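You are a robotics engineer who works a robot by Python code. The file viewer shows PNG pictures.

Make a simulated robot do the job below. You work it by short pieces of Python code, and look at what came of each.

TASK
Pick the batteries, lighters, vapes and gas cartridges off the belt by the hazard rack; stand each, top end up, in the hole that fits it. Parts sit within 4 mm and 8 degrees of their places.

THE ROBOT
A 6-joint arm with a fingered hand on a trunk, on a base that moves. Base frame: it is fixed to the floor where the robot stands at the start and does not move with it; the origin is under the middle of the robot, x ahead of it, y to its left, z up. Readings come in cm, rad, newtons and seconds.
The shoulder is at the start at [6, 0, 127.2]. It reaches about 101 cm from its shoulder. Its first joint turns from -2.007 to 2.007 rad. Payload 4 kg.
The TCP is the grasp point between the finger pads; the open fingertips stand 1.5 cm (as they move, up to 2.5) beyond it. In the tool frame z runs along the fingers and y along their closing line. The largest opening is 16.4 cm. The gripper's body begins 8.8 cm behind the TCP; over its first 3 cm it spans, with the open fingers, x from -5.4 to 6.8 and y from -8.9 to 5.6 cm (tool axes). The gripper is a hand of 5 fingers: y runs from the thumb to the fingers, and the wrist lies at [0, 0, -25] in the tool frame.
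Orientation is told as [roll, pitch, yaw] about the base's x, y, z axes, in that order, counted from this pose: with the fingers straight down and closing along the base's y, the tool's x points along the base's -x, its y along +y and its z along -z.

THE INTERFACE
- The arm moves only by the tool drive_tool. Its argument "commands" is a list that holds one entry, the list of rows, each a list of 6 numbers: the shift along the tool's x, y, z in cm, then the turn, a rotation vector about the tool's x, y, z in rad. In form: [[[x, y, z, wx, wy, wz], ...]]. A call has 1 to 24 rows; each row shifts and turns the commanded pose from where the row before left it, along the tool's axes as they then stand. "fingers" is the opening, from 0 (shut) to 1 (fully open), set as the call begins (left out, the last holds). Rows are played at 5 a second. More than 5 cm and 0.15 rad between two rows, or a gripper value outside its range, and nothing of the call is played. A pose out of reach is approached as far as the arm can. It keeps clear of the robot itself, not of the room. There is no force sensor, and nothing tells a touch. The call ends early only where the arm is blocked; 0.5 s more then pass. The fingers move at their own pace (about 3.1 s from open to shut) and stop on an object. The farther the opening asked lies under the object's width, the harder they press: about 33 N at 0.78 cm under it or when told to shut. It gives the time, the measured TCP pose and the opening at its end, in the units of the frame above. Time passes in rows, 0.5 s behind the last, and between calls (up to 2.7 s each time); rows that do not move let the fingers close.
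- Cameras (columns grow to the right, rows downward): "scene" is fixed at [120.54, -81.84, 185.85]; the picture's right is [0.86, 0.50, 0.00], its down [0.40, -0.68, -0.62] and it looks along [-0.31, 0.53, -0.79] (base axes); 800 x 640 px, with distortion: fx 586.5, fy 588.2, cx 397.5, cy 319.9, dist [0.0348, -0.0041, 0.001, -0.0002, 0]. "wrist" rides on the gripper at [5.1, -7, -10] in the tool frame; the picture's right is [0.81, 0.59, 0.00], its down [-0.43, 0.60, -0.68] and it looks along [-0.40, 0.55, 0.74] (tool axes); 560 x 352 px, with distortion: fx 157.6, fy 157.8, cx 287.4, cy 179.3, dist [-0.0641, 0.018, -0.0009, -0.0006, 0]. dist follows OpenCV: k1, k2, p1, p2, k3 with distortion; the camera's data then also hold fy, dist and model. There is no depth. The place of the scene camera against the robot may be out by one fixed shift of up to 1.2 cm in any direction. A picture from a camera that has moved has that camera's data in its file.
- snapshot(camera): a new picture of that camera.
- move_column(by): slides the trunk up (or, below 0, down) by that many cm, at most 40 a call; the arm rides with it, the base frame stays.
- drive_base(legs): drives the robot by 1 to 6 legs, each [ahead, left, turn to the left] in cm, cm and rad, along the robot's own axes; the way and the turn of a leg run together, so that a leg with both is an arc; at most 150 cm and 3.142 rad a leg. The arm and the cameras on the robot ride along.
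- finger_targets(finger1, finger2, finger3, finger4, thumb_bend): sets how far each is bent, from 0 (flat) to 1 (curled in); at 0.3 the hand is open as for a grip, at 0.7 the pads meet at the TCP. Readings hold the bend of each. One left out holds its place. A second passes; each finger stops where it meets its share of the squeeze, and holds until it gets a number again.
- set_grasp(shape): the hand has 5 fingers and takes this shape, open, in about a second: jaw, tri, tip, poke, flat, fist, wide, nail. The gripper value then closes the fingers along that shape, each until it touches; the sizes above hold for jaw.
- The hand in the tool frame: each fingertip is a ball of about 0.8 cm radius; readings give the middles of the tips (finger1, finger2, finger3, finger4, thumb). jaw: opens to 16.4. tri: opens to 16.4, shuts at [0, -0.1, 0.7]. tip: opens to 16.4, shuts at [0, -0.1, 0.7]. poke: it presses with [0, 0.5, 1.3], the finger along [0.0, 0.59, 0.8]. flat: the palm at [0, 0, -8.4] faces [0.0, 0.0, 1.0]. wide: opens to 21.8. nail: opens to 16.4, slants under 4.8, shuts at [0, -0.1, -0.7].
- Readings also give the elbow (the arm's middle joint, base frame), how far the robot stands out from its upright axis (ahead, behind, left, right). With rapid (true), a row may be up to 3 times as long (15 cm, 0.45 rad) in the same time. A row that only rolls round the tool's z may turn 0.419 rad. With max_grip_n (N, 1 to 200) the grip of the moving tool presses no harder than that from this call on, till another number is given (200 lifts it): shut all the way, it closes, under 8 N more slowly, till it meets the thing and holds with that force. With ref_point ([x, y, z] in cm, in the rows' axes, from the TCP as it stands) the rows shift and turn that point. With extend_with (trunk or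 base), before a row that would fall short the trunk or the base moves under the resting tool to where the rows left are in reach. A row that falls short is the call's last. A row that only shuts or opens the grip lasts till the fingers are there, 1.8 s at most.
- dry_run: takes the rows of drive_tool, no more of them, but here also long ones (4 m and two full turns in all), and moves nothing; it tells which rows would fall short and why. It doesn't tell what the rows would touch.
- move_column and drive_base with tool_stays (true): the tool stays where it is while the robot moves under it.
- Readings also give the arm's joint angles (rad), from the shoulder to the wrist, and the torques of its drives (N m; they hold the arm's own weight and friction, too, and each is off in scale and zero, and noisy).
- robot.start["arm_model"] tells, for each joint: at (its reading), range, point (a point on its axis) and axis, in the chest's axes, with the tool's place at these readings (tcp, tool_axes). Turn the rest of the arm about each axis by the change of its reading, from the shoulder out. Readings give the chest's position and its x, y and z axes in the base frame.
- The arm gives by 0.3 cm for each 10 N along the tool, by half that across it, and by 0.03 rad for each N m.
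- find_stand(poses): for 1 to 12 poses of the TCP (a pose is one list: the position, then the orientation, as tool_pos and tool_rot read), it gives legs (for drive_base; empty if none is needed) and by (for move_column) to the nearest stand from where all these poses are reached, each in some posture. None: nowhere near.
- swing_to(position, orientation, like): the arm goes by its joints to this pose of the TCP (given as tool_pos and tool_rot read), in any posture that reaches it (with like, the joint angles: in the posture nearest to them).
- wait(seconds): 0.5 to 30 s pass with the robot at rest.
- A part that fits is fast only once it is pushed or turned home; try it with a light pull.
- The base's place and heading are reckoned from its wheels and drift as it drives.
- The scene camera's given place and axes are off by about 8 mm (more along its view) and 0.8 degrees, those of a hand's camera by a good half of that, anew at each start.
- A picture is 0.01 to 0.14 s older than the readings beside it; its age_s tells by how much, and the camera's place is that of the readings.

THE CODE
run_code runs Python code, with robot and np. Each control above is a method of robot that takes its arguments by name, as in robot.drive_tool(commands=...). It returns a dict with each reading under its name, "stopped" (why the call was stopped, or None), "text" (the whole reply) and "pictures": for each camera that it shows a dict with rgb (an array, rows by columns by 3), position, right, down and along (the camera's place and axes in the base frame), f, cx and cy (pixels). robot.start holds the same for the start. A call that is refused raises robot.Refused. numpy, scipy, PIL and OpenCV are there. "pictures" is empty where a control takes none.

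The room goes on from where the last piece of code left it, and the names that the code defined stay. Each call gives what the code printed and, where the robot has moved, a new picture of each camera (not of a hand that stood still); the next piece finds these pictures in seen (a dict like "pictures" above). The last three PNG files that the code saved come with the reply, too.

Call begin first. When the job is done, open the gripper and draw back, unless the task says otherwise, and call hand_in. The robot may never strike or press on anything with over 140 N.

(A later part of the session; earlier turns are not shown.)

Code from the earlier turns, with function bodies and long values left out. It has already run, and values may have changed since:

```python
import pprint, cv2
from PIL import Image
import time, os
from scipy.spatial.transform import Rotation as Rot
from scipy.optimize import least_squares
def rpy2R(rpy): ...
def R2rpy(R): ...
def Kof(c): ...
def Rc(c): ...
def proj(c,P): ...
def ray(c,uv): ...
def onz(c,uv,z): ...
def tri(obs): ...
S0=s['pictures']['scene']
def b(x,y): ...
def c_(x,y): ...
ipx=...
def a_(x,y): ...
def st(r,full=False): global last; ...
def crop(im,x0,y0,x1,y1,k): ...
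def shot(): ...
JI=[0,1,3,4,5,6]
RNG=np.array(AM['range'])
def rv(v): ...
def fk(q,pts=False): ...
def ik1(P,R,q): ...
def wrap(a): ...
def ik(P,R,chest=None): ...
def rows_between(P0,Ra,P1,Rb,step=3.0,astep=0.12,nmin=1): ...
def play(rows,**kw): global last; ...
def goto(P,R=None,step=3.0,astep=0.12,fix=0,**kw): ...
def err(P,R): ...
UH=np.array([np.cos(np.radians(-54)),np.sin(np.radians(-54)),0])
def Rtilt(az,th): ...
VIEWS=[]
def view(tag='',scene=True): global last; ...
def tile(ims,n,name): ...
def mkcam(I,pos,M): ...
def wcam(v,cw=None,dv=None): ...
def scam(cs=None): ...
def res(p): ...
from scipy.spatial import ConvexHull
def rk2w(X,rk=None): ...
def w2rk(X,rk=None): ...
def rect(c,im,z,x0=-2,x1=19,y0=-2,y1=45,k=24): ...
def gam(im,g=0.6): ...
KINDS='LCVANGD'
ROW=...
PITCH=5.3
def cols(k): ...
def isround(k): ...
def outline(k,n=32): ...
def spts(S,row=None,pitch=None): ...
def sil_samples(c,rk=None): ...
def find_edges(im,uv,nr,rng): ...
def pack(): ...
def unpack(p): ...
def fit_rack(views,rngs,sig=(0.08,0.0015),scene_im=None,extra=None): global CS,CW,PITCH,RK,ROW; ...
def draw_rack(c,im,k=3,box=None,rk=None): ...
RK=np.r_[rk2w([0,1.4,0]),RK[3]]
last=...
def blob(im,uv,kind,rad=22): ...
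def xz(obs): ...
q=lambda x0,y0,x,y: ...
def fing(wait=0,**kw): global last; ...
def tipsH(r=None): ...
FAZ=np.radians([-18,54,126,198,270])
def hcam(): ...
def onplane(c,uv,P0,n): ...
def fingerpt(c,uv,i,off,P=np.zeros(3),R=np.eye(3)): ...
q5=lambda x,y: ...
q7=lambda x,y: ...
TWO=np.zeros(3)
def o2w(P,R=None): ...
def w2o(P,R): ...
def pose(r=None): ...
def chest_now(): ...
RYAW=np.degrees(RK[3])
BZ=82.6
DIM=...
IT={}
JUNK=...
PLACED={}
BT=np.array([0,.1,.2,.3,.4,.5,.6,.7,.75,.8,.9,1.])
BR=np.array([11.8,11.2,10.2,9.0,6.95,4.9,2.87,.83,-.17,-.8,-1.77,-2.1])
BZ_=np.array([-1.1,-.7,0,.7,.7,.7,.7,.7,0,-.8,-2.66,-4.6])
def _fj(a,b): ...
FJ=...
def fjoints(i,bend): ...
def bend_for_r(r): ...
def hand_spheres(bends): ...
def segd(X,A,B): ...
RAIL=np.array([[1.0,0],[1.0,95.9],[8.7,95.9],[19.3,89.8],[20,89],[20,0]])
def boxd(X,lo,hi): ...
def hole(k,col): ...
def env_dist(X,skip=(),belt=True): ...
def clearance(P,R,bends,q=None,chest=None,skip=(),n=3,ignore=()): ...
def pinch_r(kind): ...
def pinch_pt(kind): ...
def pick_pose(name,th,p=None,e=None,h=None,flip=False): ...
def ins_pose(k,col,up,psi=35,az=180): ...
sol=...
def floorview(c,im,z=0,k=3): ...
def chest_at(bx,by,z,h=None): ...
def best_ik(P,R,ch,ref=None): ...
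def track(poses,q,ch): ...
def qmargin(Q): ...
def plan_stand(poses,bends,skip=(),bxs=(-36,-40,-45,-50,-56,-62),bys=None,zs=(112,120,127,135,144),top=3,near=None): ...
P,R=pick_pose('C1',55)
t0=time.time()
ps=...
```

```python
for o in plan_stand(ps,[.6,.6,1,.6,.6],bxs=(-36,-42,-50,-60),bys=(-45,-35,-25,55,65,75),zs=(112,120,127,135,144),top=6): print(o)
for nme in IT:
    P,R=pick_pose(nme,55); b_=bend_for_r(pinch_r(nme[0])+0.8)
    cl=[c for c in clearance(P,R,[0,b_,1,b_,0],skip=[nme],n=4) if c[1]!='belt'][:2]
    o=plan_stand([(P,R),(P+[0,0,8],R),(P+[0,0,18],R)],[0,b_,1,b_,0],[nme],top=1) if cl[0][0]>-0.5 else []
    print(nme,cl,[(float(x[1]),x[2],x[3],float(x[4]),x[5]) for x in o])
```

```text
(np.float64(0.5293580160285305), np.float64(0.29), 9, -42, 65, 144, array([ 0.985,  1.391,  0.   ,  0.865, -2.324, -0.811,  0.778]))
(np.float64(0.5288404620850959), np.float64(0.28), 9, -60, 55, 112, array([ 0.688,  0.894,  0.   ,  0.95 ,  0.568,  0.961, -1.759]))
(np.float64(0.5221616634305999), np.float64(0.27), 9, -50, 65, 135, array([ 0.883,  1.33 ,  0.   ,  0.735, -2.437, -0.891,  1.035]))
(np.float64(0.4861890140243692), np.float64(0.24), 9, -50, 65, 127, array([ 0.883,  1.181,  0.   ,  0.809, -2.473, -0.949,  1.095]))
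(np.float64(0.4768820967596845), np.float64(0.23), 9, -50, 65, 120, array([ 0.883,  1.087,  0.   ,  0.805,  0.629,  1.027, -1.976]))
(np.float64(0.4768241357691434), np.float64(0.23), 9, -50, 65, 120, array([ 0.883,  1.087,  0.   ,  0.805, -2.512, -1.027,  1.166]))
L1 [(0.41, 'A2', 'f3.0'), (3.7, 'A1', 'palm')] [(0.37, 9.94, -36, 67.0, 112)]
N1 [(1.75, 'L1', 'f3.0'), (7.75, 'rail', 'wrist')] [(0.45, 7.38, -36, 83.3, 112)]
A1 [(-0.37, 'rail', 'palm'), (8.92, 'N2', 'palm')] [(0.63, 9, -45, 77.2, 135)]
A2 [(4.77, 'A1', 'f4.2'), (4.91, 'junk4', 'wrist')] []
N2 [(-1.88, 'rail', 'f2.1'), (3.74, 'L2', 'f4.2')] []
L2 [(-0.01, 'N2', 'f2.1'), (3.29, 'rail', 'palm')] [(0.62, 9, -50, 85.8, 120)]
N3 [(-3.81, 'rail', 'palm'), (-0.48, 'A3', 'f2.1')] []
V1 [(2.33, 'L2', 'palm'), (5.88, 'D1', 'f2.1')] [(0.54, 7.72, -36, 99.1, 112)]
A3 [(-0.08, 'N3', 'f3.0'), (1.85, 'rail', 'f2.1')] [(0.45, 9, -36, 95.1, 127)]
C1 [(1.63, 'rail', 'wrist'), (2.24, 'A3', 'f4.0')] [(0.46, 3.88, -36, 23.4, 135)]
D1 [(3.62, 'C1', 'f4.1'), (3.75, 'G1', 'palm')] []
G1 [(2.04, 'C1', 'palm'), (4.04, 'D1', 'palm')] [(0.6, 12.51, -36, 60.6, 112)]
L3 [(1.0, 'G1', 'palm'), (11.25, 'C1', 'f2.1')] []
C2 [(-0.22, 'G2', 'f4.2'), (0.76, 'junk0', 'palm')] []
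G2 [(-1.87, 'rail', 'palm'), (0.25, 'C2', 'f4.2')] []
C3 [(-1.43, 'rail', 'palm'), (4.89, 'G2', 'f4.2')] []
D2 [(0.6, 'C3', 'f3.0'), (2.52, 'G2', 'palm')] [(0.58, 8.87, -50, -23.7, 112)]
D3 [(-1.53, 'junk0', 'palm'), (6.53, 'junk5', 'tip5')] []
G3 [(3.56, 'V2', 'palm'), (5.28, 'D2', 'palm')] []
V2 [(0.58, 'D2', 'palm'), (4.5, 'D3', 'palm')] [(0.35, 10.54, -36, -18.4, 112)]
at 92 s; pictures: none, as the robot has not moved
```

```python
# item frame: origin at the middle of the bottom end, x toward the top, y across the width, z across the thickness
BODY={'C':4.85,'D':5.95,'A':6.4,'N':4.5,'L':6.7,'V':6.7,'G':7.7}
def body_pts(k,Lb=None,hw=None,ht=None):
    Lb=Lb or BODY[k]; hw=hw or DIM[k][1]; ht=ht or DIM[k][2]
    if k=='G':
        a=np.arange(24)*np.pi/12; prof=[(hw*(1-np.cos(t)),hw*np.sin(t)) for t in np.radians([12,30,50,70,90])]+[(Lb-1.6,hw),(Lb-1.0,hw*.87)]
        return np.concatenate([np.c_[np.full(24,x),r_*np.cos(a),r_*np.sin(a)] for x,r_ in prof])
    if isround(k):
        a=np.arange(32)*np.pi/16; o=np.c_[hw*np.cos(a),hw*np.sin(a)]
    else:
        rr={'N':.15,'L':.15,'V':.3}[k]; o=np.array([[sy*(hw-rr+rr*np.cos(t)),sz*(ht-rr+rr*np.sin(t))] for sy in(1,-1) for sz in(1,-1) for t in np.radians([0,45,90])])
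    return np.r_[np.c_[np.zeros(len(o)),o],np.c_[np.full(len(o),Lb),o]]
def occl_spheres(v):
    b_=v['r']['bend']; S=[]; tips=np.array(v['r']['fingertips'])
    for i in range(5):
        J=fjoints(i,b_[i]); J[3]=tips[i]
        for j in range(3):
            for t in np.arange(0,1,.125): S.append(np.r_[J[j]*(1-t)+J[j+1]*t,1.15 if (i==4 and j<2) else 1.02])
        S.append(np.r_[J[3],0.9])
    S+= [[0,0,-12.5,5.2],[0,0,-17,4.5],[0,0,-22,5],[0,0,-26,5.5]]+[[4*np.cos(a),4*np.sin(a),-10,1.7] for a in FAZ]
    S=np.array(S); return np.c_[v['P']+S[:,:3]@v['R'].T,S[:,3]]
def visible(c,X,S,px=1.5):
    if S is None: return np.ones(len(X),bool)
    d=X-c['position'];L=np.linalg.norm(d,axis=1);d=d/L[:,None]; s_=S[:,:3]-c['position']; t=d@s_.T
    dist=np.sqrt(np.maximum((s_**2).sum(1)[None]-t**2,0))
    return ~((dist<S[:,3]+px*np.abs(t)/c['f'])&(t>0)&(t<L[:,None]+2.0)).any(1)
def item_samples(c,k,O,M,S=None,sp=1.5):
    B=body_pts(k); X=O+B@M.T; Xc=(X-c['position'])@Rc(c).T
    if Xc[:,2].min()<1: return np.zeros((0,3)),np.zeros((0,2))
    un=Xc[:,:2]/Xc[:,2:]; h=ConvexHull(un).vertices; uv=proj(c,X[h]); seg=np.roll(uv,-1,0)-uv; L=np.linalg.norm(seg,axis=1); cum=np.r_[0,np.cumsum(L)]
    s_=np.arange(0.3,cum[-1],max(sp,cum[-1]/160)); i=np.searchsorted(cum,s_,'right')-1; t=(s_-cum[i])/L[i]
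    Bp=B[h[i]]*(1-t[:,None])+B[h[(i+1)%len(h)]]*t[:,None]; nr=np.c_[seg[i,1],-seg[i,0]]/L[i,None]
    ok=visible(c,O+Bp@M.T,S); p=proj(c,O+Bp@M.T); W,Hh=(800,640) if c['f']>300 else (560,352)
    ok&=(p[:,0]>4)&(p[:,0]<W-5)&(p[:,1]>4)&(p[:,1]<Hh-5)
    if k in 'GLVN': ok&=Bp[:,0]<BODY[k]-(1.2 if k=='G' else 0.02)
    return Bp[ok],nr[ok]
def prep(im): 
    f=np.sqrt(im.astype(np.float32)/255)*255; g=f.mean(2,keepdims=True); return g*0.8+(f-g)*1.6
def samp(F,p): 
    sh=p.shape[:-1]; p=p.reshape(-1,2).astype(np.float32); n=len(p); m=int(np.ceil(n/1000)); pp=np.zeros((m*1000,2),np.float32);pp[:n]=p; pp=pp.reshape(m,1000,2)
    return cv2.remap(F,pp[...,0].copy(),pp[...,1].copy(),cv2.INTER_LINEAR).reshape(-1,3)[:n].reshape(sh+(3,))
def edge_score(F,uv,nr): 
    return np.minimum(np.linalg.norm(samp(F,uv+0.9*nr)-samp(F,uv-0.9*nr),axis=-1),60)
def edge_find(F,uv,nr,rng):
    t=np.arange(-rng,rng+.01,.2); p=uv[:,None]+t[None,:,None]*nr[:,None]
    g=np.linalg.norm(samp(F,p+0.75*nr[:,None])-samp(F,p-0.75*nr[:,None]),axis=-1); gw=g*np.exp(-0.5*(t/(rng*0.9))**2)
    loc=np.zeros_like(g,bool); loc[:,1:-1]=(g[:,1:-1]>=g[:,:-2])&(g[:,1:-1]>=g[:,2:]); i=(gw*loc).argmax(1); r=np.arange(len(uv))
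    return uv+t[i][:,None]*nr,np.clip((g[r,i]-7)/25,0,1)*loc[r,i]
def fit_generic(k,obs,posef,p0,sig,coarse=None,rngs=(3,2,1.5,1.2)):
    "obs: (cam,image,occluders); posef(p)->(O,M)"
    p=np.array(p0,float); Fs=[prep(o[1]) for o in obs]; sig=np.array(sig,float)
    if coarse is not None:
        rg=np.random.default_rng(0); sm=[item_samples(o[0],k,*posef(p),o[2],2.0) for o in obs]
        def score(x):
            O,M=posef(x); return sum(edge_score(F,proj(o[0],O+B@M.T),nr).mean()*np.sqrt(len(B)) for F,o,(B,nr) in zip(Fs,obs,sm) if len(B))*np.exp(-0.02*(((x-p0)/sig)**2).sum())
        pop=p+rg.uniform(-1,1,(900,len(p)))*coarse; pop[0]=p; sc=np.array([score(x) for x in pop])
        for fr in (.25,.12,.06):
            el=pop[np.argsort(-sc)[:12]]; pop=np.r_[el,np.repeat(el,20,0)+rg.normal(0,1,(240,len(p)))*coarse*fr]; sc=np.array([score(x) for x in pop])
        p=pop[sc.argmax()]
    for rng in rngs:
        E=[]
        for F,o in zip(Fs,obs):
            O,M=posef(p); B,nr=item_samples(o[0],k,O,M,o[2])
            if len(B): E.append((o[0],B,nr)+edge_find(F,proj(o[0],O+B@M.T),nr,rng))
        def res(x):
            O,M=posef(x); o=[(x-p0)/sig]
            for c,B,nr,e,w in E:
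                r=((proj(c,O+B@M.T)-e)*nr).sum(1)/0.7; o.append(0.6*w*r/(1+r*r)**0.3)
            return np.concatenate(o)
        f=least_squares(res,p,max_nfev=15); p=f.x
    O,M=posef(p); qual=[(len(B),round(float(np.mean((w>0.3)&(np.abs(((proj(c,O+B@M.T)-e)*nr).sum(1))<1.0))),2)) for c,B,nr,e,w in E]
    return p,np.sqrt(np.diag(np.linalg.inv(f.jac.T@f.jac))),qual
def lying(k,p,dz=0):
    M=rv([0,0,p[2]]); return np.r_[p[:2],BZ+DIM[k][2]+dz]-M[:,0]*DIM[k][0]/2,M
def draw_item(c,im,k,O,M,size=360,half=None,S=None,extra=None):
    ctr=proj(c,O+M[:,0]*DIM[k][0]/2)[0]; ends=proj(c,[O,O+M[:,0]*DIM[k][0]]); half=half or int(max(20,np.linalg.norm(ends[0]-ends[1])*0.8+10,c['f']*3/np.linalg.norm(O-c['position'])))
    z=size/(2*half); A=np.array([[z,0,size/2-z*ctr[0]],[0,z,size/2-z*ctr[1]]]); o=cv2.warpAffine(gam(im,.75),A,(size,size),flags=cv2.INTER_CUBIC)
    B,nr=item_samples(c,k,O,M,S,1.5)
    T=lambda X: np.round((proj(c,X)@A[:,:2].T+A[:,2])*16).astype(int)
    if len(B):
        for p in T(O+B@M.T): cv2.circle(o,tuple(map(int,p)),18,(0,255,255),-1,cv2.LINE_AA,4)
    cv2.circle(o,tuple(map(int,T(O+M[:,0]*DIM[k][0])[0])),45,(255,0,255),1,cv2.LINE_AA,4)
    for X,col in (extra or []):
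        for p in T(X): cv2.circle(o,tuple(map(int,p)),22,col,-1,cv2.LINE_AA,4)
    return o
ims=[]
for n_ in IT:
    k=n_[0]; p,sd,ql=fit_generic(k,[(scam(),S0['rgb'],None)],lambda x:lying(k,x),IT[n_],[.5,.5,.15],np.array([.5,.5,.15]),(1.5,1.2))
    print(n_,(p-IT[n_]).round(2),sd.round(2),ql); IT[n_]=p; ims.append(draw_item(scam(),S0['rgb'],k,*lying(k,p),size=300))
tile(ims,5,'a.png')
```

```text
L1 [ 0.08 -0.34  0.01] [0.12 0.31 0.05] [(22, 1.0)]
N1 [-0.12 -0.13 -0.06] [0.17 0.17 0.1 ] [(24, 1.0)]
A1 [-0.09 -0.36  0.05] [0.11 0.21 0.05] [(33, 1.0)]
A2 [ 0.09 -0.27 -0.01] [0.14 0.17 0.04] [(31, 0.97)]
N2 [-0.07  0.06 -0.01] [0.12 0.19 0.06] [(22, 1.0)]
L2 [-0.16  0.14 -0.01] [0.15 0.15 0.04] [(31, 1.0)]
N3 [-0.07 -0.3   0.05] [0.1  0.15 0.07] [(28, 1.0)]
V1 [-0.11 -0.2  -0.03] [0.11 0.1  0.04] [(43, 0.95)]
A3 [ 0.06 -0.09  0.01] [0.08 0.15 0.03] [(36, 0.92)]
C1 [-0.05 -0.02 -0.13] [0.11 0.1  0.06] [(40, 0.93)]
D1 [-0.01 -0.19 -0.01] [0.09 0.13 0.04] [(46, 0.93)]
G1 [-0.49  0.06 -0.02] [0.17 0.2  0.05] [(34, 0.76)]
L3 [-0.03  0.07  0.04] [0.1  0.1  0.04] [(44, 1.0)]
C2 [-0.03  0.02 -0.03] [0.08 0.06 0.04] [(49, 0.98)]
G2 [-0.13 -0.53 -0.  ] [0.24 0.1  0.04] [(48, 0.54)]
C3 [-0.05  0.04  0.02] [0.07 0.06 0.03] [(53, 0.91)]
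D2 [-0.07  0.    0.01] [0.06 0.05 0.02] [(70, 0.99)]
D3 [ 0.06 -0.16  0.02] [0.05 0.06 0.03] [(69, 0.87)]
G3 [ 0.3  -0.    0.01] [0.07 0.09 0.03] [(61, 0.51)]
V2 [-0.61  0.34  0.  ] [0.05 0.06 0.02] [(73, 0.55)]
at 92 s; pictures: a.png
```

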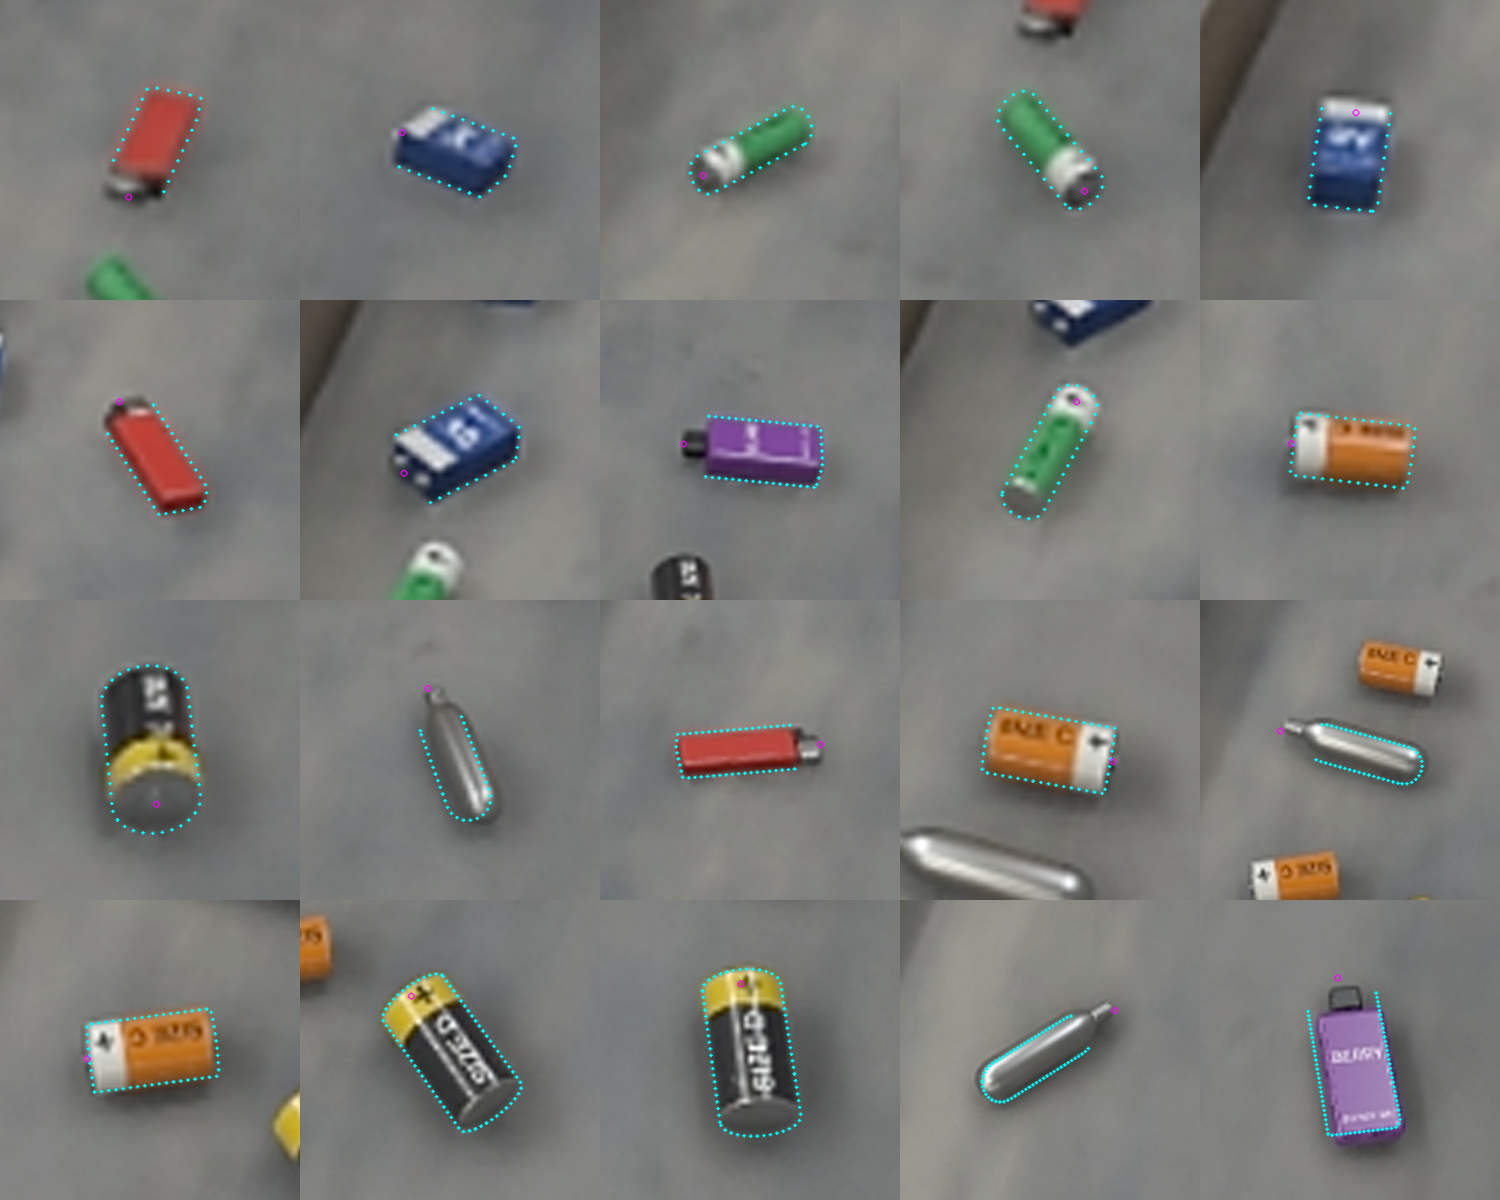

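```python
for n_ in ('G1','G2','G3','V2'):
    P=onz(scam(),ipx[n_],BZ+DIM[n_[0]][2]); d=P[1]-P[0]; IT[n_]=np.r_[P.mean(0)[:2],np.arctan2(d[1],d[0])]
def qnow(): return np.array(last['joint angles'])
def base_rk(): return np.r_[w2rk(chest_now()[:3])[:2],chest_now()[2]]
def column(z):
    global last
    d=z-chest_now()[2]
    while abs(d)>0.8:
        last=robot.move_column(by=float(np.clip(d,-39,39)))
        if last['stopped']: print('COLUMN',last['stopped']); raise RuntimeError('column')
        d=z-chest_now()[2]
def minclear_shift(d,n=8):
    P,R=pose();ch=chest_now();return min(clearance(P+d*t,R,last['bend'],qnow(),ch+np.r_[d*t,0],n=1)[0] for t in np.linspace(0,1,n))
def drive(bx,by,need=4):
    global last
    ch=chest_now(); d=np.r_[rk2w([bx,by,0])[:2]-ch[:2],0]
    if np.linalg.norm(d)<1.5: return
    c=minclear_shift(d,int(np.linalg.norm(d)/3)+2)
    if c[0]<need: raise RuntimeError('drive not clear %s'%(c,))
    l=rv([0,0,ch[3]]).T@d; n=int(np.ceil(np.linalg.norm(l)/140))
    last=robot.drive_base(legs=[[float(l[0]/n),float(l[1]/n),0.]]*n)
    if last['stopped']: print('DRIVE',last['stopped']); raise RuntimeError('drive')
def fkw(q,ch=None):
    ch=chest_now() if ch is None else ch; Rz=rv([0,0,ch[3]]); P,R=fk(q); return Rz@P+ch[:3],Rz@R
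def pick_branch(P,R,ref=None,ch=None):
    sol=[(qmargin(x),x) for m,x in ik(P,R,ch) if m>0.02]
    if not sol: raise RuntimeError('no ik')
    if ref is None: return max(sol,key=lambda a:a[0])[1]
    return min(sol,key=lambda a:np.abs(a[1]-ref).sum())[1]
def path_clear(q0,q1,bends=None,ch=None,skip=(),n=14):
    return min(clearance(*fkw(q0+(q1-q0)*t,ch),bends or last['bend'],q0+(q1-q0)*t,ch,skip,n=1)[0] for t in np.linspace(0,1,n))
def swing(P,R,q,need=3):
    global last
    c=path_clear(qnow(),q)
    if c[0]<need: raise RuntimeError('swing not clear %s'%(c,))
    Po,Ro=w2o(P,R); last=robot.swing_to(position=[float(x) for x in Po],orientation=[float(x) for x in R2rpy(Ro)],like=[float(x) for x in q])
    if last['stopped']: print('SWING',last['stopped']); raise RuntimeError('swing')
    if np.abs(qnow()-q).max()>0.3: print('other posture',qnow(),q)
column(135); drive(-36,23.4); print(last['t'],base_rk(),chest_now(),last['robot x, y, heading'])
P,R=pick_pose('C1',55); q_=pick_branch(P+[0,0,16],R,np.array([-0.461,1.396,0,1.494,-0.048,-0.708,2.529])); print(q_,path_clear(qnow(),q_))
swing(P+[0,0,16],R,q_); print(last['t'],err(P+[0,0,16],R),qnow(),base_rk())
```

```text
95.5 [-36.373  23.256 135.03 ] [ 16.39  -4.94 135.03  -0.  ] [15.93, -4.93, 0.002]
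[-0.522  0.982  0.     1.789  0.227 -0.594  2.414] (13.57, 'rail', 'palm')
97.8 (array([-0.08, -0.1 , -0.04]), array([-0.003, -0.002, -0.004])) [-0.522  0.979  0.     1.787  0.237 -0.593  2.405] [-36.589  23.349 135.14 ]
at 98 s; pictures: scene, wrist
```

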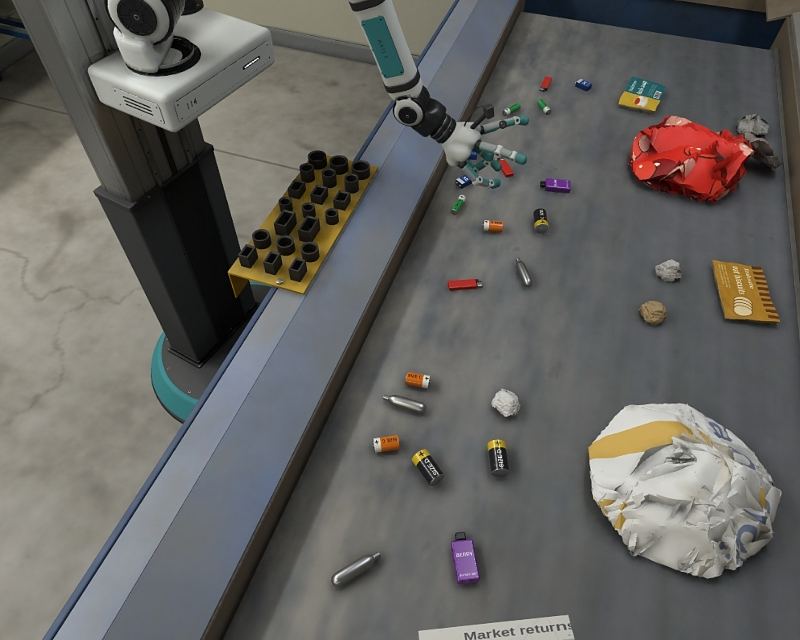

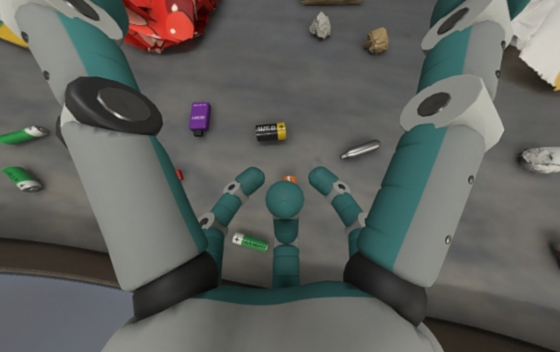

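```python
def line(P,R=None,need=0.8,skip=(),ignore=(),step=2.5,astep=0.1,fix=0,check=True,**kw):
    P0,Ra=pose(); R=Ra if R is None else R; P=np.array(P,float)
    w=Rot.from_matrix(Ra.T@R).as_rotvec(); n=int(max(2,np.linalg.norm(P-P0)/1.5,np.linalg.norm(w)/0.1))
    ps=[(P0+(P-P0)*t,Ra@rv(w*t)) for t in np.linspace(0,1,n+1)[1:]]; ch=chest_now(); Q=track(ps,qnow(),ch)
    if Q is None: raise RuntimeError('line: no ik')
    m=np.minimum(Q-RNG[:,0],RNG[:,1]-Q)[:,JI].min()
    if m<0.02 or np.abs(np.diff(np.r_[[qnow()],Q],axis=0)).max()>0.5: raise RuntimeError('line: joints %s %s'%(m,Q[-1]))
    if check:
        c=min(clearance(a,b_,last['bend'],x,ch,skip,n=1,ignore=ignore)[0] for (a,b_),x in zip(ps,Q))
        if c[0]<need: raise RuntimeError('line not clear %s'%(c,))
    r=goto(P,R,step,astep,fix,**kw)
    if r['stopped']: raise RuntimeError('stopped: %s'%r['stopped'])
    return r
def obs_w(v): return (wcam(v),v['w']['rgb'],occl_spheres(v))
def obs_s(v): return (scam(),v['s']['rgb'],occl_spheres(v))
a=np.array([np.cos(IT['C1'][2]),np.sin(IT['C1'][2]),0]); lat=np.cross([0,0,1],a)
vs=[]
for off in [a*7+[0,0,12],a*3+lat*5+[0,0,7],a*3-lat*5+[0,0,7],a*2.5+[0,0,4]]:
    line(P+off,R); vs.append(view('C1'))
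p,sd,ql=fit_generic('C',[obs_w(v) for v in vs],lambda x:lying('C',x[:3],x[3]),np.r_[IT['C1'],0],[1,1,.2,.5],np.array([1.2,1.2,.15,.4]))
print(p,sd,ql,IT['C1'])
tile([draw_item(*obs_w(v)[:2],'C',*lying('C',p[:3],p[3]),S=obs_w(v)[2]) for v in vs],4,'a.png')
```

```text
[85.845 27.248 -2.715  0.207] [0.051 0.025 0.015 0.083] [(58, 0.71), (49, 0.98), (54, 0.94), (86, 0.13)] [85.991 27.744 -2.775]
at 103 s; pictures: scene, wrist, a.png
```

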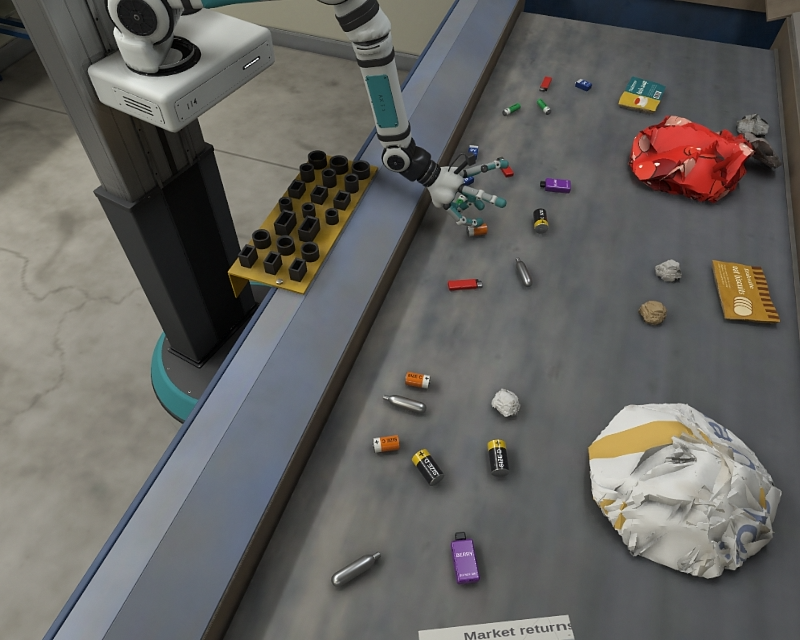

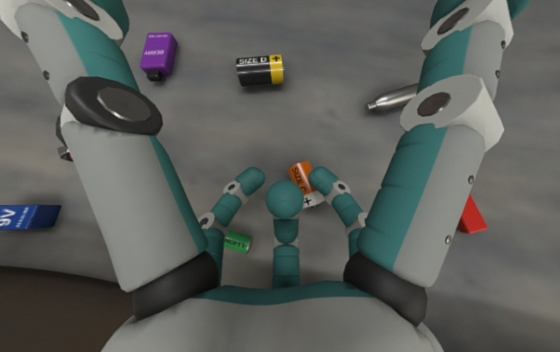

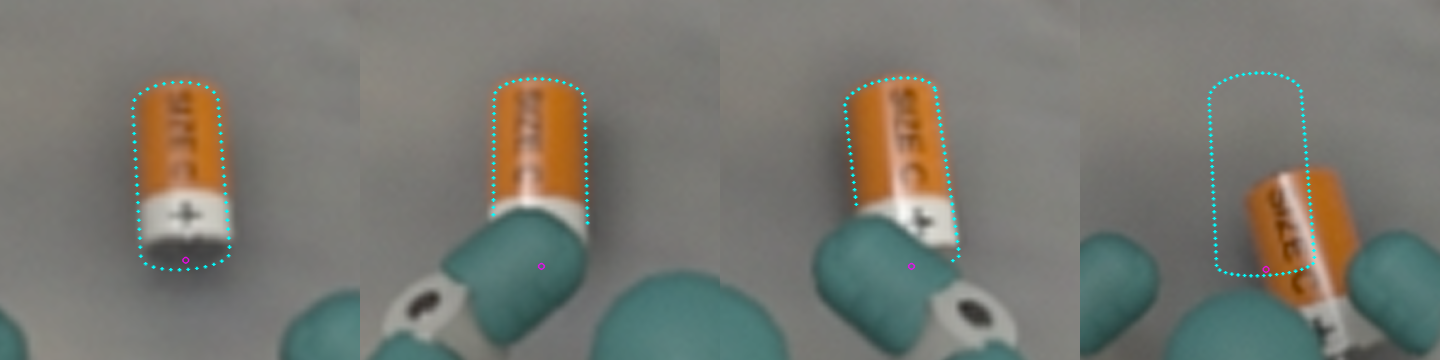

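```python
for v,off in zip(vs,[a*7+[0,0,12],a*3+lat*5+[0,0,7],a*3-lat*5+[0,0,7],a*2.5+[0,0,4]]):
    print(v['r']['t'],v['P'],v['P']-P-off,v['r']['joint angles'],v['r']['chest position'],v['r']['bend'],v['w']['age_s'],v['s']['age_s'])
    print('   tips z',(v['P']+np.array(v['r']['fingertips'])@v['R'].T)[:,2])
print(last['text'])
tile([crop(v['s']['rgb'],420,160,540,260,4) for v in vs],4,'a.png')
```

```text
99.1 [78.07 24.75 96.79] [ 0.044  0.065 -0.07 ] [-0.543, 1.016, 0.0, 1.944, 0.195, -0.782, 2.478] [16.14, -4.89, 135.14] [0.0, 0.6, 1.0, 0.6, 0.0] 0.068 0.095
   tips z [105.163  95.748 101.151  95.692 105.476]
100.4 [83.76 21.64 92.06] [0.207 0.188 0.2  ] [-0.422, 1.173, 0.0, 1.747, 0.058, -0.737, 2.505] [16.17, -4.91, 135.14] [0.0, 0.6, 1.0, 0.6, 0.0] 0.064 0.092
   tips z [100.43   91.02   96.425  90.96  100.734]
101.7 [79.96 30.75 91.93] [-0.008 -0.037  0.07 ] [-0.634, 1.192, 0.0, 1.698, 0.34, -0.728, 2.41] [16.15, -4.85, 135.14] [0.0, 0.6, 1.0, 0.6, 0.0] 0.095 0.089
   tips z [100.39   90.911  96.273  90.811 100.593]
102.7 [82.33 26.08 88.77] [ 0.103 -0.219 -0.09 ] [-0.52, 1.265, 0.0, 1.658, 0.183, -0.75, 2.463] [16.2, -4.9, 135.14] [0.0, 0.6, 1.0, 0.6, 0.0] 0.069 0.083
   tips z [97.208 87.749 93.123 87.652 97.418]
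t: 102.7
tool_pos: [82.33, 26.08, 88.77]
tool_rot: [-0.857, 0.506, 2.335]
gripper_width: 12.4
shape: fingers
bend: [0.0, 0.6, 1.0, 0.6, 0.0]
fingertips: [[11.21, -3.67, -1.01], [1.77, 2.27, 0.66], [1.25, -1.64, -4.65], [-2.69, -0.87, 0.68], [0.01, -11.93, -1.32]]
joint angles: [-0.52, 1.265, 0.0, 1.658, 0.183, -0.75, 2.463]
joint torques: [-1.95, -27.44, 1.65, -2.7, -0.05, -1.13, -0.18]
elbow: [52.15, 12.24, 141.98]
joints allow a turn about the tool's z of: [0.524, -5.411]
trunk travel left (down, up): [-87.9, 11.1]
robot x, y, heading: [15.93, -4.93, 0.002]
stands out: [74.1, 35.2, 40.7, 30.8]
chest position: [16.2, -4.9, 135.14]
chest axes: [[1.0, -0.0003, -0.002], [0.0003, 1.0, -0.0019], [0.002, 0.0019, 1.0]]
at 103 s; pictures: a.png
```

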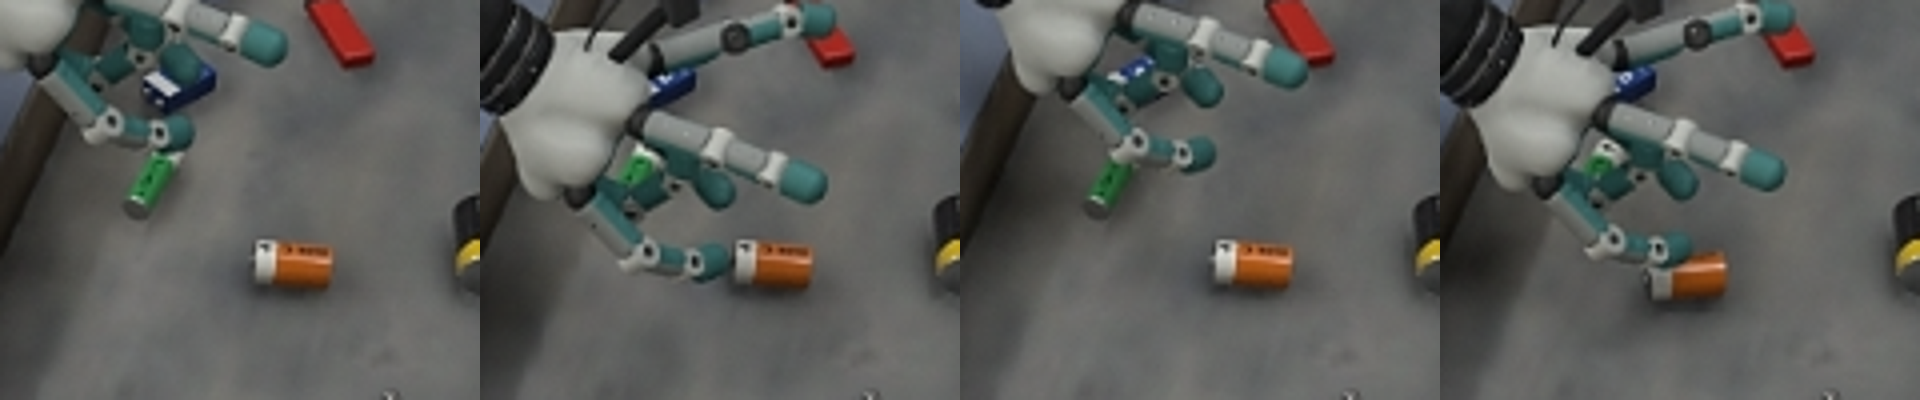

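```python
last=robot.wait(seconds=1.5); v=view('C1')
p0=np.r_[onz(scam(),[(477,229)],BZ+1.3)[0,:2],IT['C1'][2]+0.3]
p,sd,ql=fit_generic('C',[obs_w(v)],lambda x:lying('C',x),p0,[1,1,.2],np.array([1.2,1.2,.25])); print(p,sd,ql)
p2,sd,ql=fit_generic('C',[obs_s(v)],lambda x:lying('C',x),p0,[1,1,.2],np.array([1.2,1.2,.25])); print(p2,sd,ql)
tile([draw_item(*o[:2],'C',*lying('C',pp),S=o[2]) for o,pp in((obs_w(vs[-1]),p),(obs_w(v),p),(obs_s(v),p2))],3,'a.png')
d=np.abs(v['s']['rgb'].astype(int)-S0['rgb']).max(2); Image.fromarray(np.clip(d*4,0,255).astype(np.uint8)).save('b.png')
```

```text
[82.773 23.597 -2.329] [0.07  0.078 0.044] [(47, 0.45)]
[81.632 23.193 -2.366] [0.099 0.129 0.081] [(27, 1.0)]
at 104 s; pictures: scene, wrist, a.png, b.png
```

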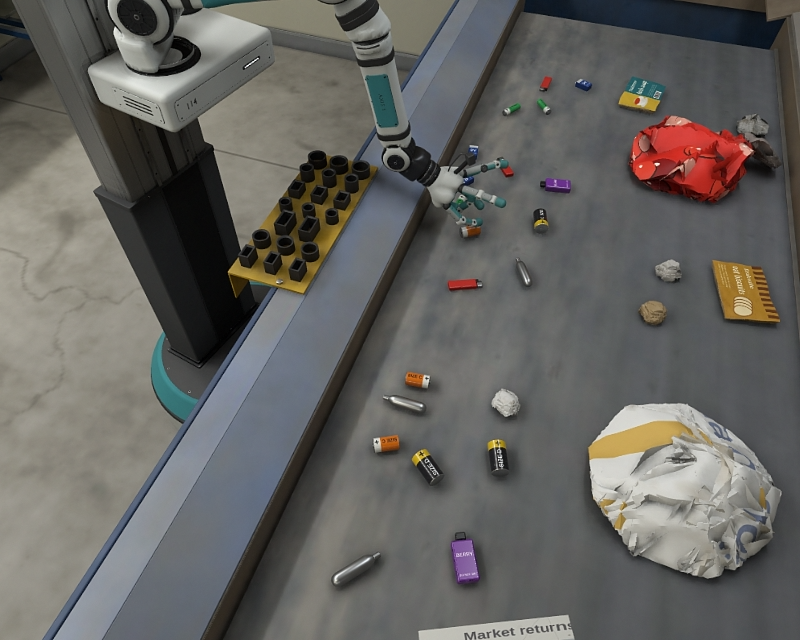

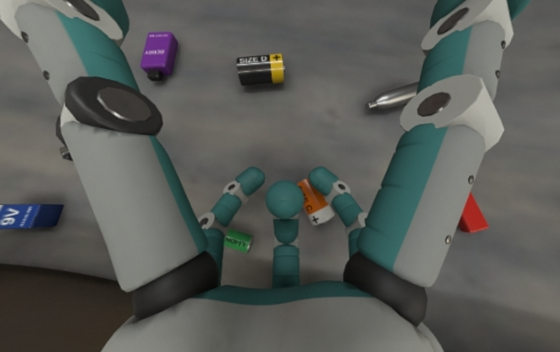

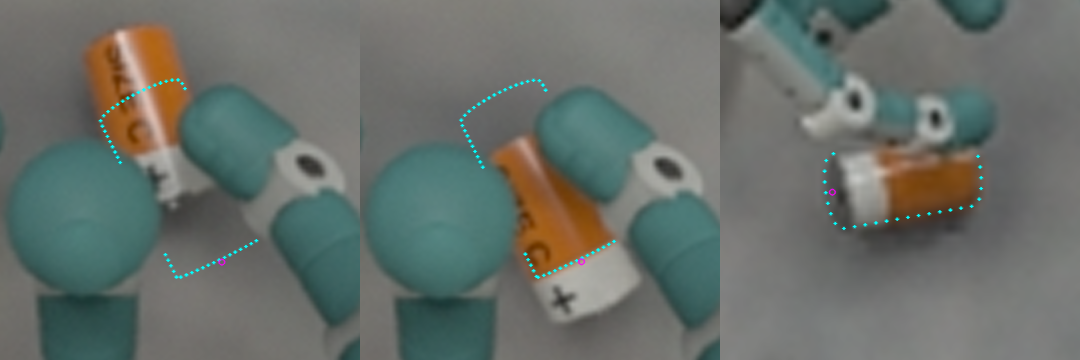

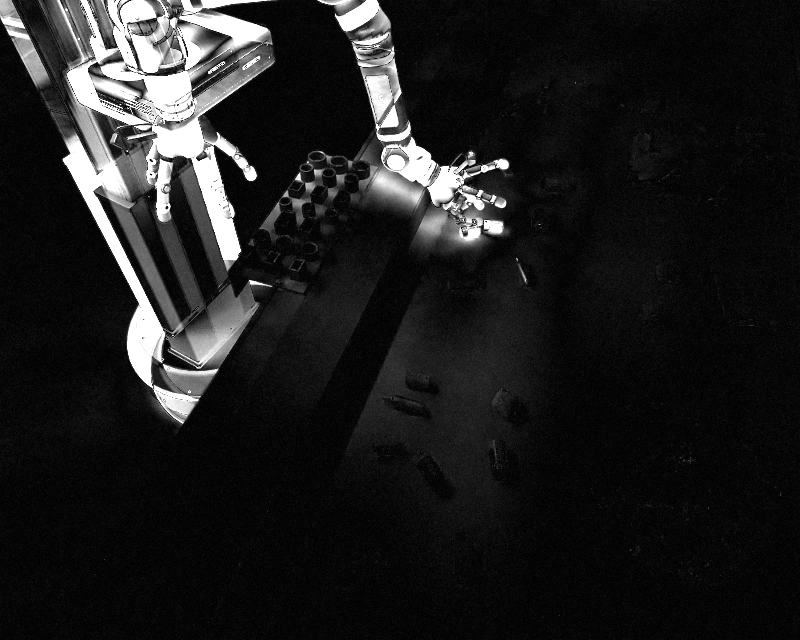

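```python
IT['C1']=p2
line(pose()[0]+[0,0,5],skip=['C1']); last=robot.wait(seconds=2); v=view('C1')
p3,sd,ql=fit_generic('C',[obs_s(v)],lambda x:lying('C',x),p2,[1,1,.2],np.array([1.5,1.5,.3])); print(p2,p3,sd,ql,w2rk(np.r_[p3[:2],0]))
IT['C1']=p3
for th in (55,50,45):
    P,R=pick_pose('C1',th); q_=pick_branch(P,R,qnow()); print(th,q_,clearance(P,R,[0,.58,1,.58,0],q_,skip=['C1'],n=4))
```

```text
[81.632 23.193 -2.366] [81.628 23.102 -2.32 ] [0.087 0.109 0.058] [(40, 0.95)] [ 33.007  38.38  -96.606]
55 [-0.261  1.373  0.     1.596 -0.642 -0.817  2.64 ] [(-0.83, 'rail', 'palm'), (0.21, 'belt', 'tip2'), (1.81, 'plate', 'wrist'), (2.78, 'slN1', 'wrist')]
50 [-0.276  1.334  0.     1.6   -0.665 -0.701  2.681] [(0.08, 'rail', 'palm'), (0.23, 'belt', 'tip2'), (2.88, 'A3', 'f4.2'), (3.57, 'plate', 'wrist')]
45 [-0.293  1.303  0.     1.592 -0.706 -0.583  2.74 ] [(0.25, 'belt', 'tip2'), (1.09, 'rail', 'palm'), (2.87, 'A3', 'f4.2'), (5.38, 'slG1', 'wrist')]
at 107 s; pictures: scene, wrist
```

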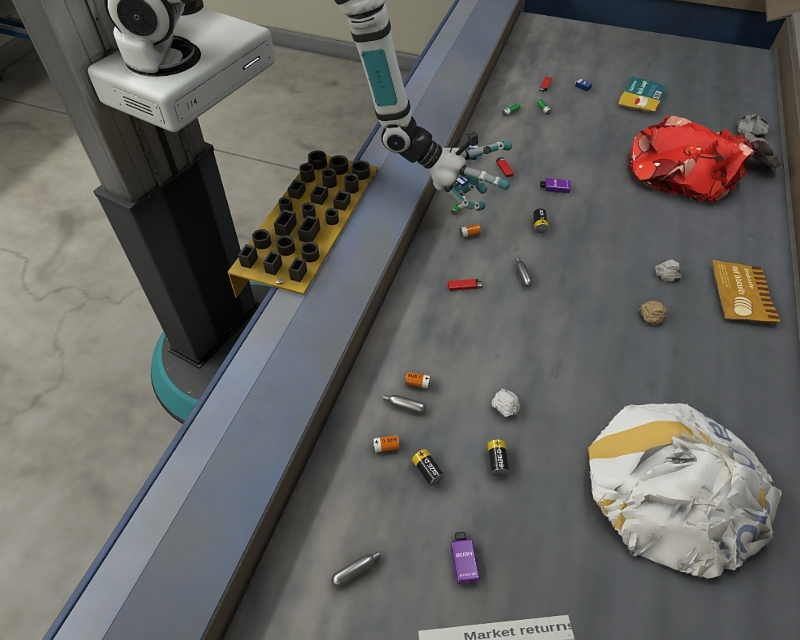

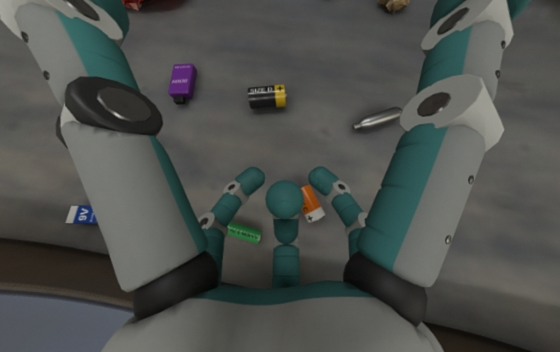

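```python
p,sd,ql=fit_generic('C',[obs_w(v) for v in vs[:3]],lambda x:lying('C',x[:3],x[3]),np.r_[85.85,27.25,-2.72,0],[1,1,.2,.5],np.array([.4,.4,.1,.4])); print(p,sd,ql)
def open_bend(k,extra=0.9): return bend_for_r(pinch_r(k)+extra)
def measure(name,v,coarse=(1.2,1.2,.2),show=None):
    k=name[0]; o=obs_w(v); p,sd,ql=fit_generic(k,[o],lambda x:lying(k,x),IT[name],[1,1,.2],None if coarse is None else np.array(coarse))
    print('  meas',name,'d',(p-IT[name]).round(2),'sd',sd.round(2),ql)
    if show is not None: show.append(draw_item(*o[:2],k,*lying(k,p),S=o[2]))
    return p,ql[0]
def axis_of(name): return np.array([np.cos(IT[name][2]),np.sin(IT[name][2]),0])
SH=[]
b_=open_bend('C'); fing(0.5,finger2=b_,finger4=b_)
P,R=pick_pose('C1',35,e=2.5); line(P+axis_of('C1')*3+[0,0,7],R); v=view('C1'); IT['C1'],ql=measure('C1',v,show=SH)
P,R=pick_pose('C1',35,e=2.5); line(P+axis_of('C1')*1.5+[0,0,3],R,fix=1,need=0.5); v=view('C1'); IT['C1'],ql=measure('C1',v,(.4,.4,.1),show=SH)
tile(SH,2,'a.png')
```

```text
[85.831 27.241 -2.721  0.22 ] [0.055 0.027 0.017 0.084] [(58, 0.71), (49, 1.0), (53, 0.96)]
Traceback (most recent call last):
  File "code28", line 12, in <module>
    P,R=pick_pose('C1',35,e=2.5); line(P+axis_of('C1')*3+[0,0,7],R); v=view('C1'); IT['C1'],ql=measure('C1',v,show=SH)
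                                  ~~~~^^^^^^^^^^^^^^^^^^^^^^^^^^^^^
  File "code24", line 8, in line
    if m<0.02 or np.abs(np.diff(np.r_[[qnow()],Q],axis=0)).max()>0.5: raise RuntimeError('line: joints %s %s'%(m,Q[-1]))
                                                                      ^^^^^^^^^^^^^^^^^^^^^^^^^^^^^^^^^^^^^^^^^^^^^^^^^^
RuntimeError: line: joints -0.03577676258257467 [-0.312  1.063  0.     1.727 -0.983 -0.344  3.038]
at 109 s; pictures: scene, wrist
```

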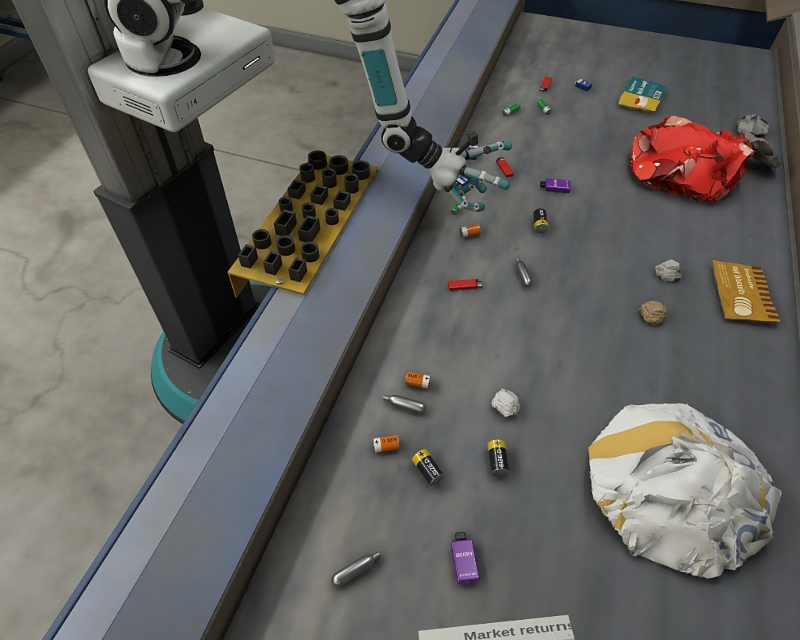

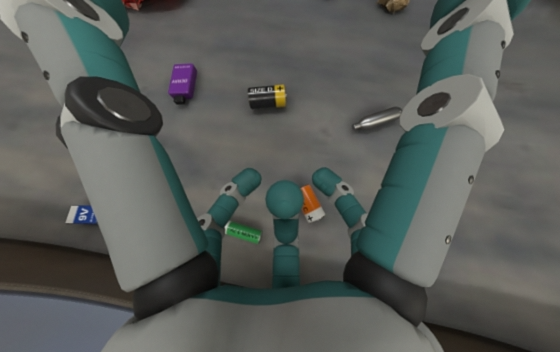

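```python
BZ=82.8
SH=[]
P,R=pick_pose('C1',45,e=2.5); line(P+axis_of('C1')*3+[0,0,7],R); v=view('C1'); IT['C1'],ql=measure('C1',v,show=SH)
P,R=pick_pose('C1',45,e=2.5); line(P+axis_of('C1')*1.5+[0,0,3],R,fix=1,need=0.5); v=view('C1'); IT['C1'],ql=measure('C1',v,(.4,.4,.1),show=SH)
print(qnow()); tile(SH,2,'a.png')
```

```text
meas C1 d [ 0.36 -0.04 -0.01] sd [0.04 0.04 0.02] [(77, 0.71)]
  meas C1 d [-0.35 -0.25  0.03] sd [0.03 0.03 0.02] [(74, 0.95)]
[-0.29   1.21   0.     1.669 -0.712 -0.569  2.754]
at 112 s; pictures: scene, wrist, a.png
```

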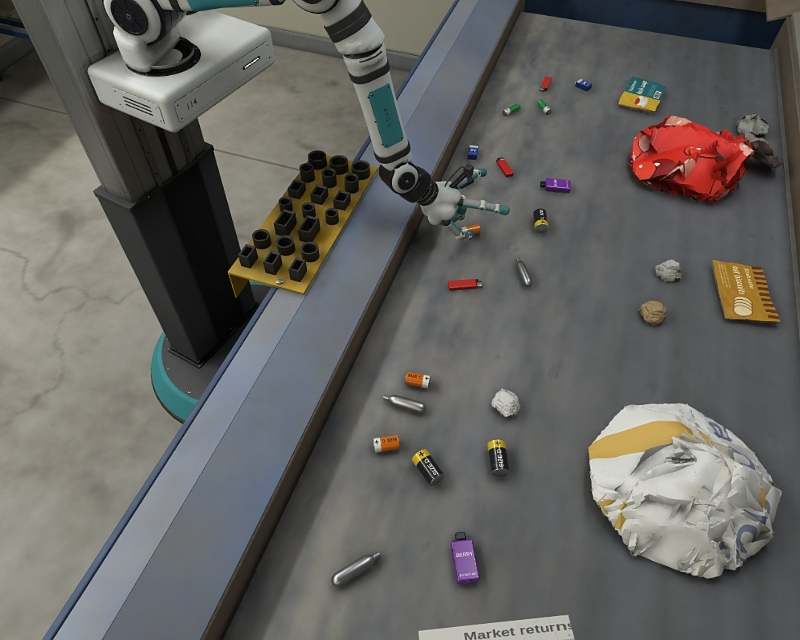

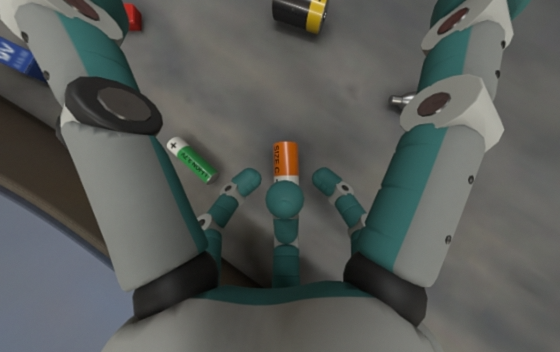

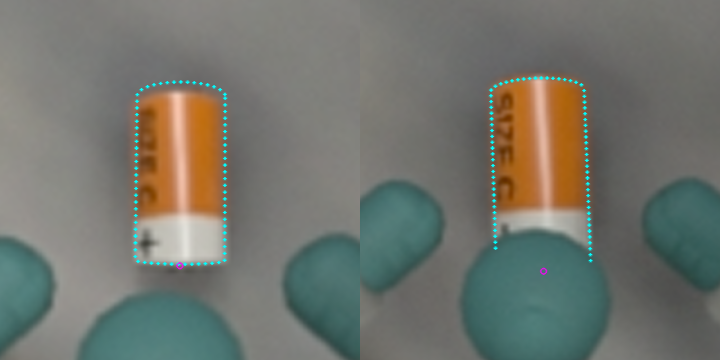

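```python
_is=item_samples
def item_samples(c,k,O,M,S=None,sp=1.5):
    B,nr=_is(c,k,O,M,S,sp)
    if len(B)==0: return B,nr
    ok=B[:,0]<BODY[k]-0.02; return B[ok],nr[ok]
P,R=pick_pose('C1',45,e=2.5); line(P,R,fix=2,need=0.15,skip=['C1'],step=1.5); print(err(P,R)); v0=view('C1'); SH=[]; measure('C1',v0,(.3,.3,.1),show=SH)
r=fing(0,finger2=0.72,finger4=0.72); print(r['t'],r['bend'],tipsH()[[1,3]]); r=robot.wait(seconds=1); last=r; print(r['bend'],tipsH()[[1,3]],err(P,R))
v1=view('C1')
line(P+[0,0,3],R,check=False,step=1); print(last['bend'],tipsH()[[1,3]]); v2=view('C1')
tile([crop(x['w']['rgb'],220,120,350,240,4) for x in(v0,v1,v2)]+[crop(x['s']['rgb'],435,190,500,250,8) for x in(v0,v1,v2)],3,'a.png')
```

```text
(array([ 0.09,  0.1 , -0.1 ]), array([-0.005,  0.002,  0.004]))
  meas C1 d [ 0.04 -0.04 -0.01] sd [0.03 0.02 0.02] [(76, 0.93)]
115.8 [0.0, 0.62, 1.0, 0.63, 0.0] [[-0.349  1.885  1.21 ]
 [-0.529 -1.68   1.08 ]]
[0.0, 0.62, 1.0, 0.63, 0.0] [[-0.381  1.772  1.21 ]
 [-0.529 -1.68   1.08 ]] (array([-0.15,  0.12,  0.1 ]), array([-0.001,  0.004,  0.009]))
[0.0, 0.63, 1.0, 0.61, 0.0] [[-0.568  1.686  1.15 ]
 [-0.793 -1.908  1.19 ]]
at 118 s; pictures: scene, wrist, a.png
```

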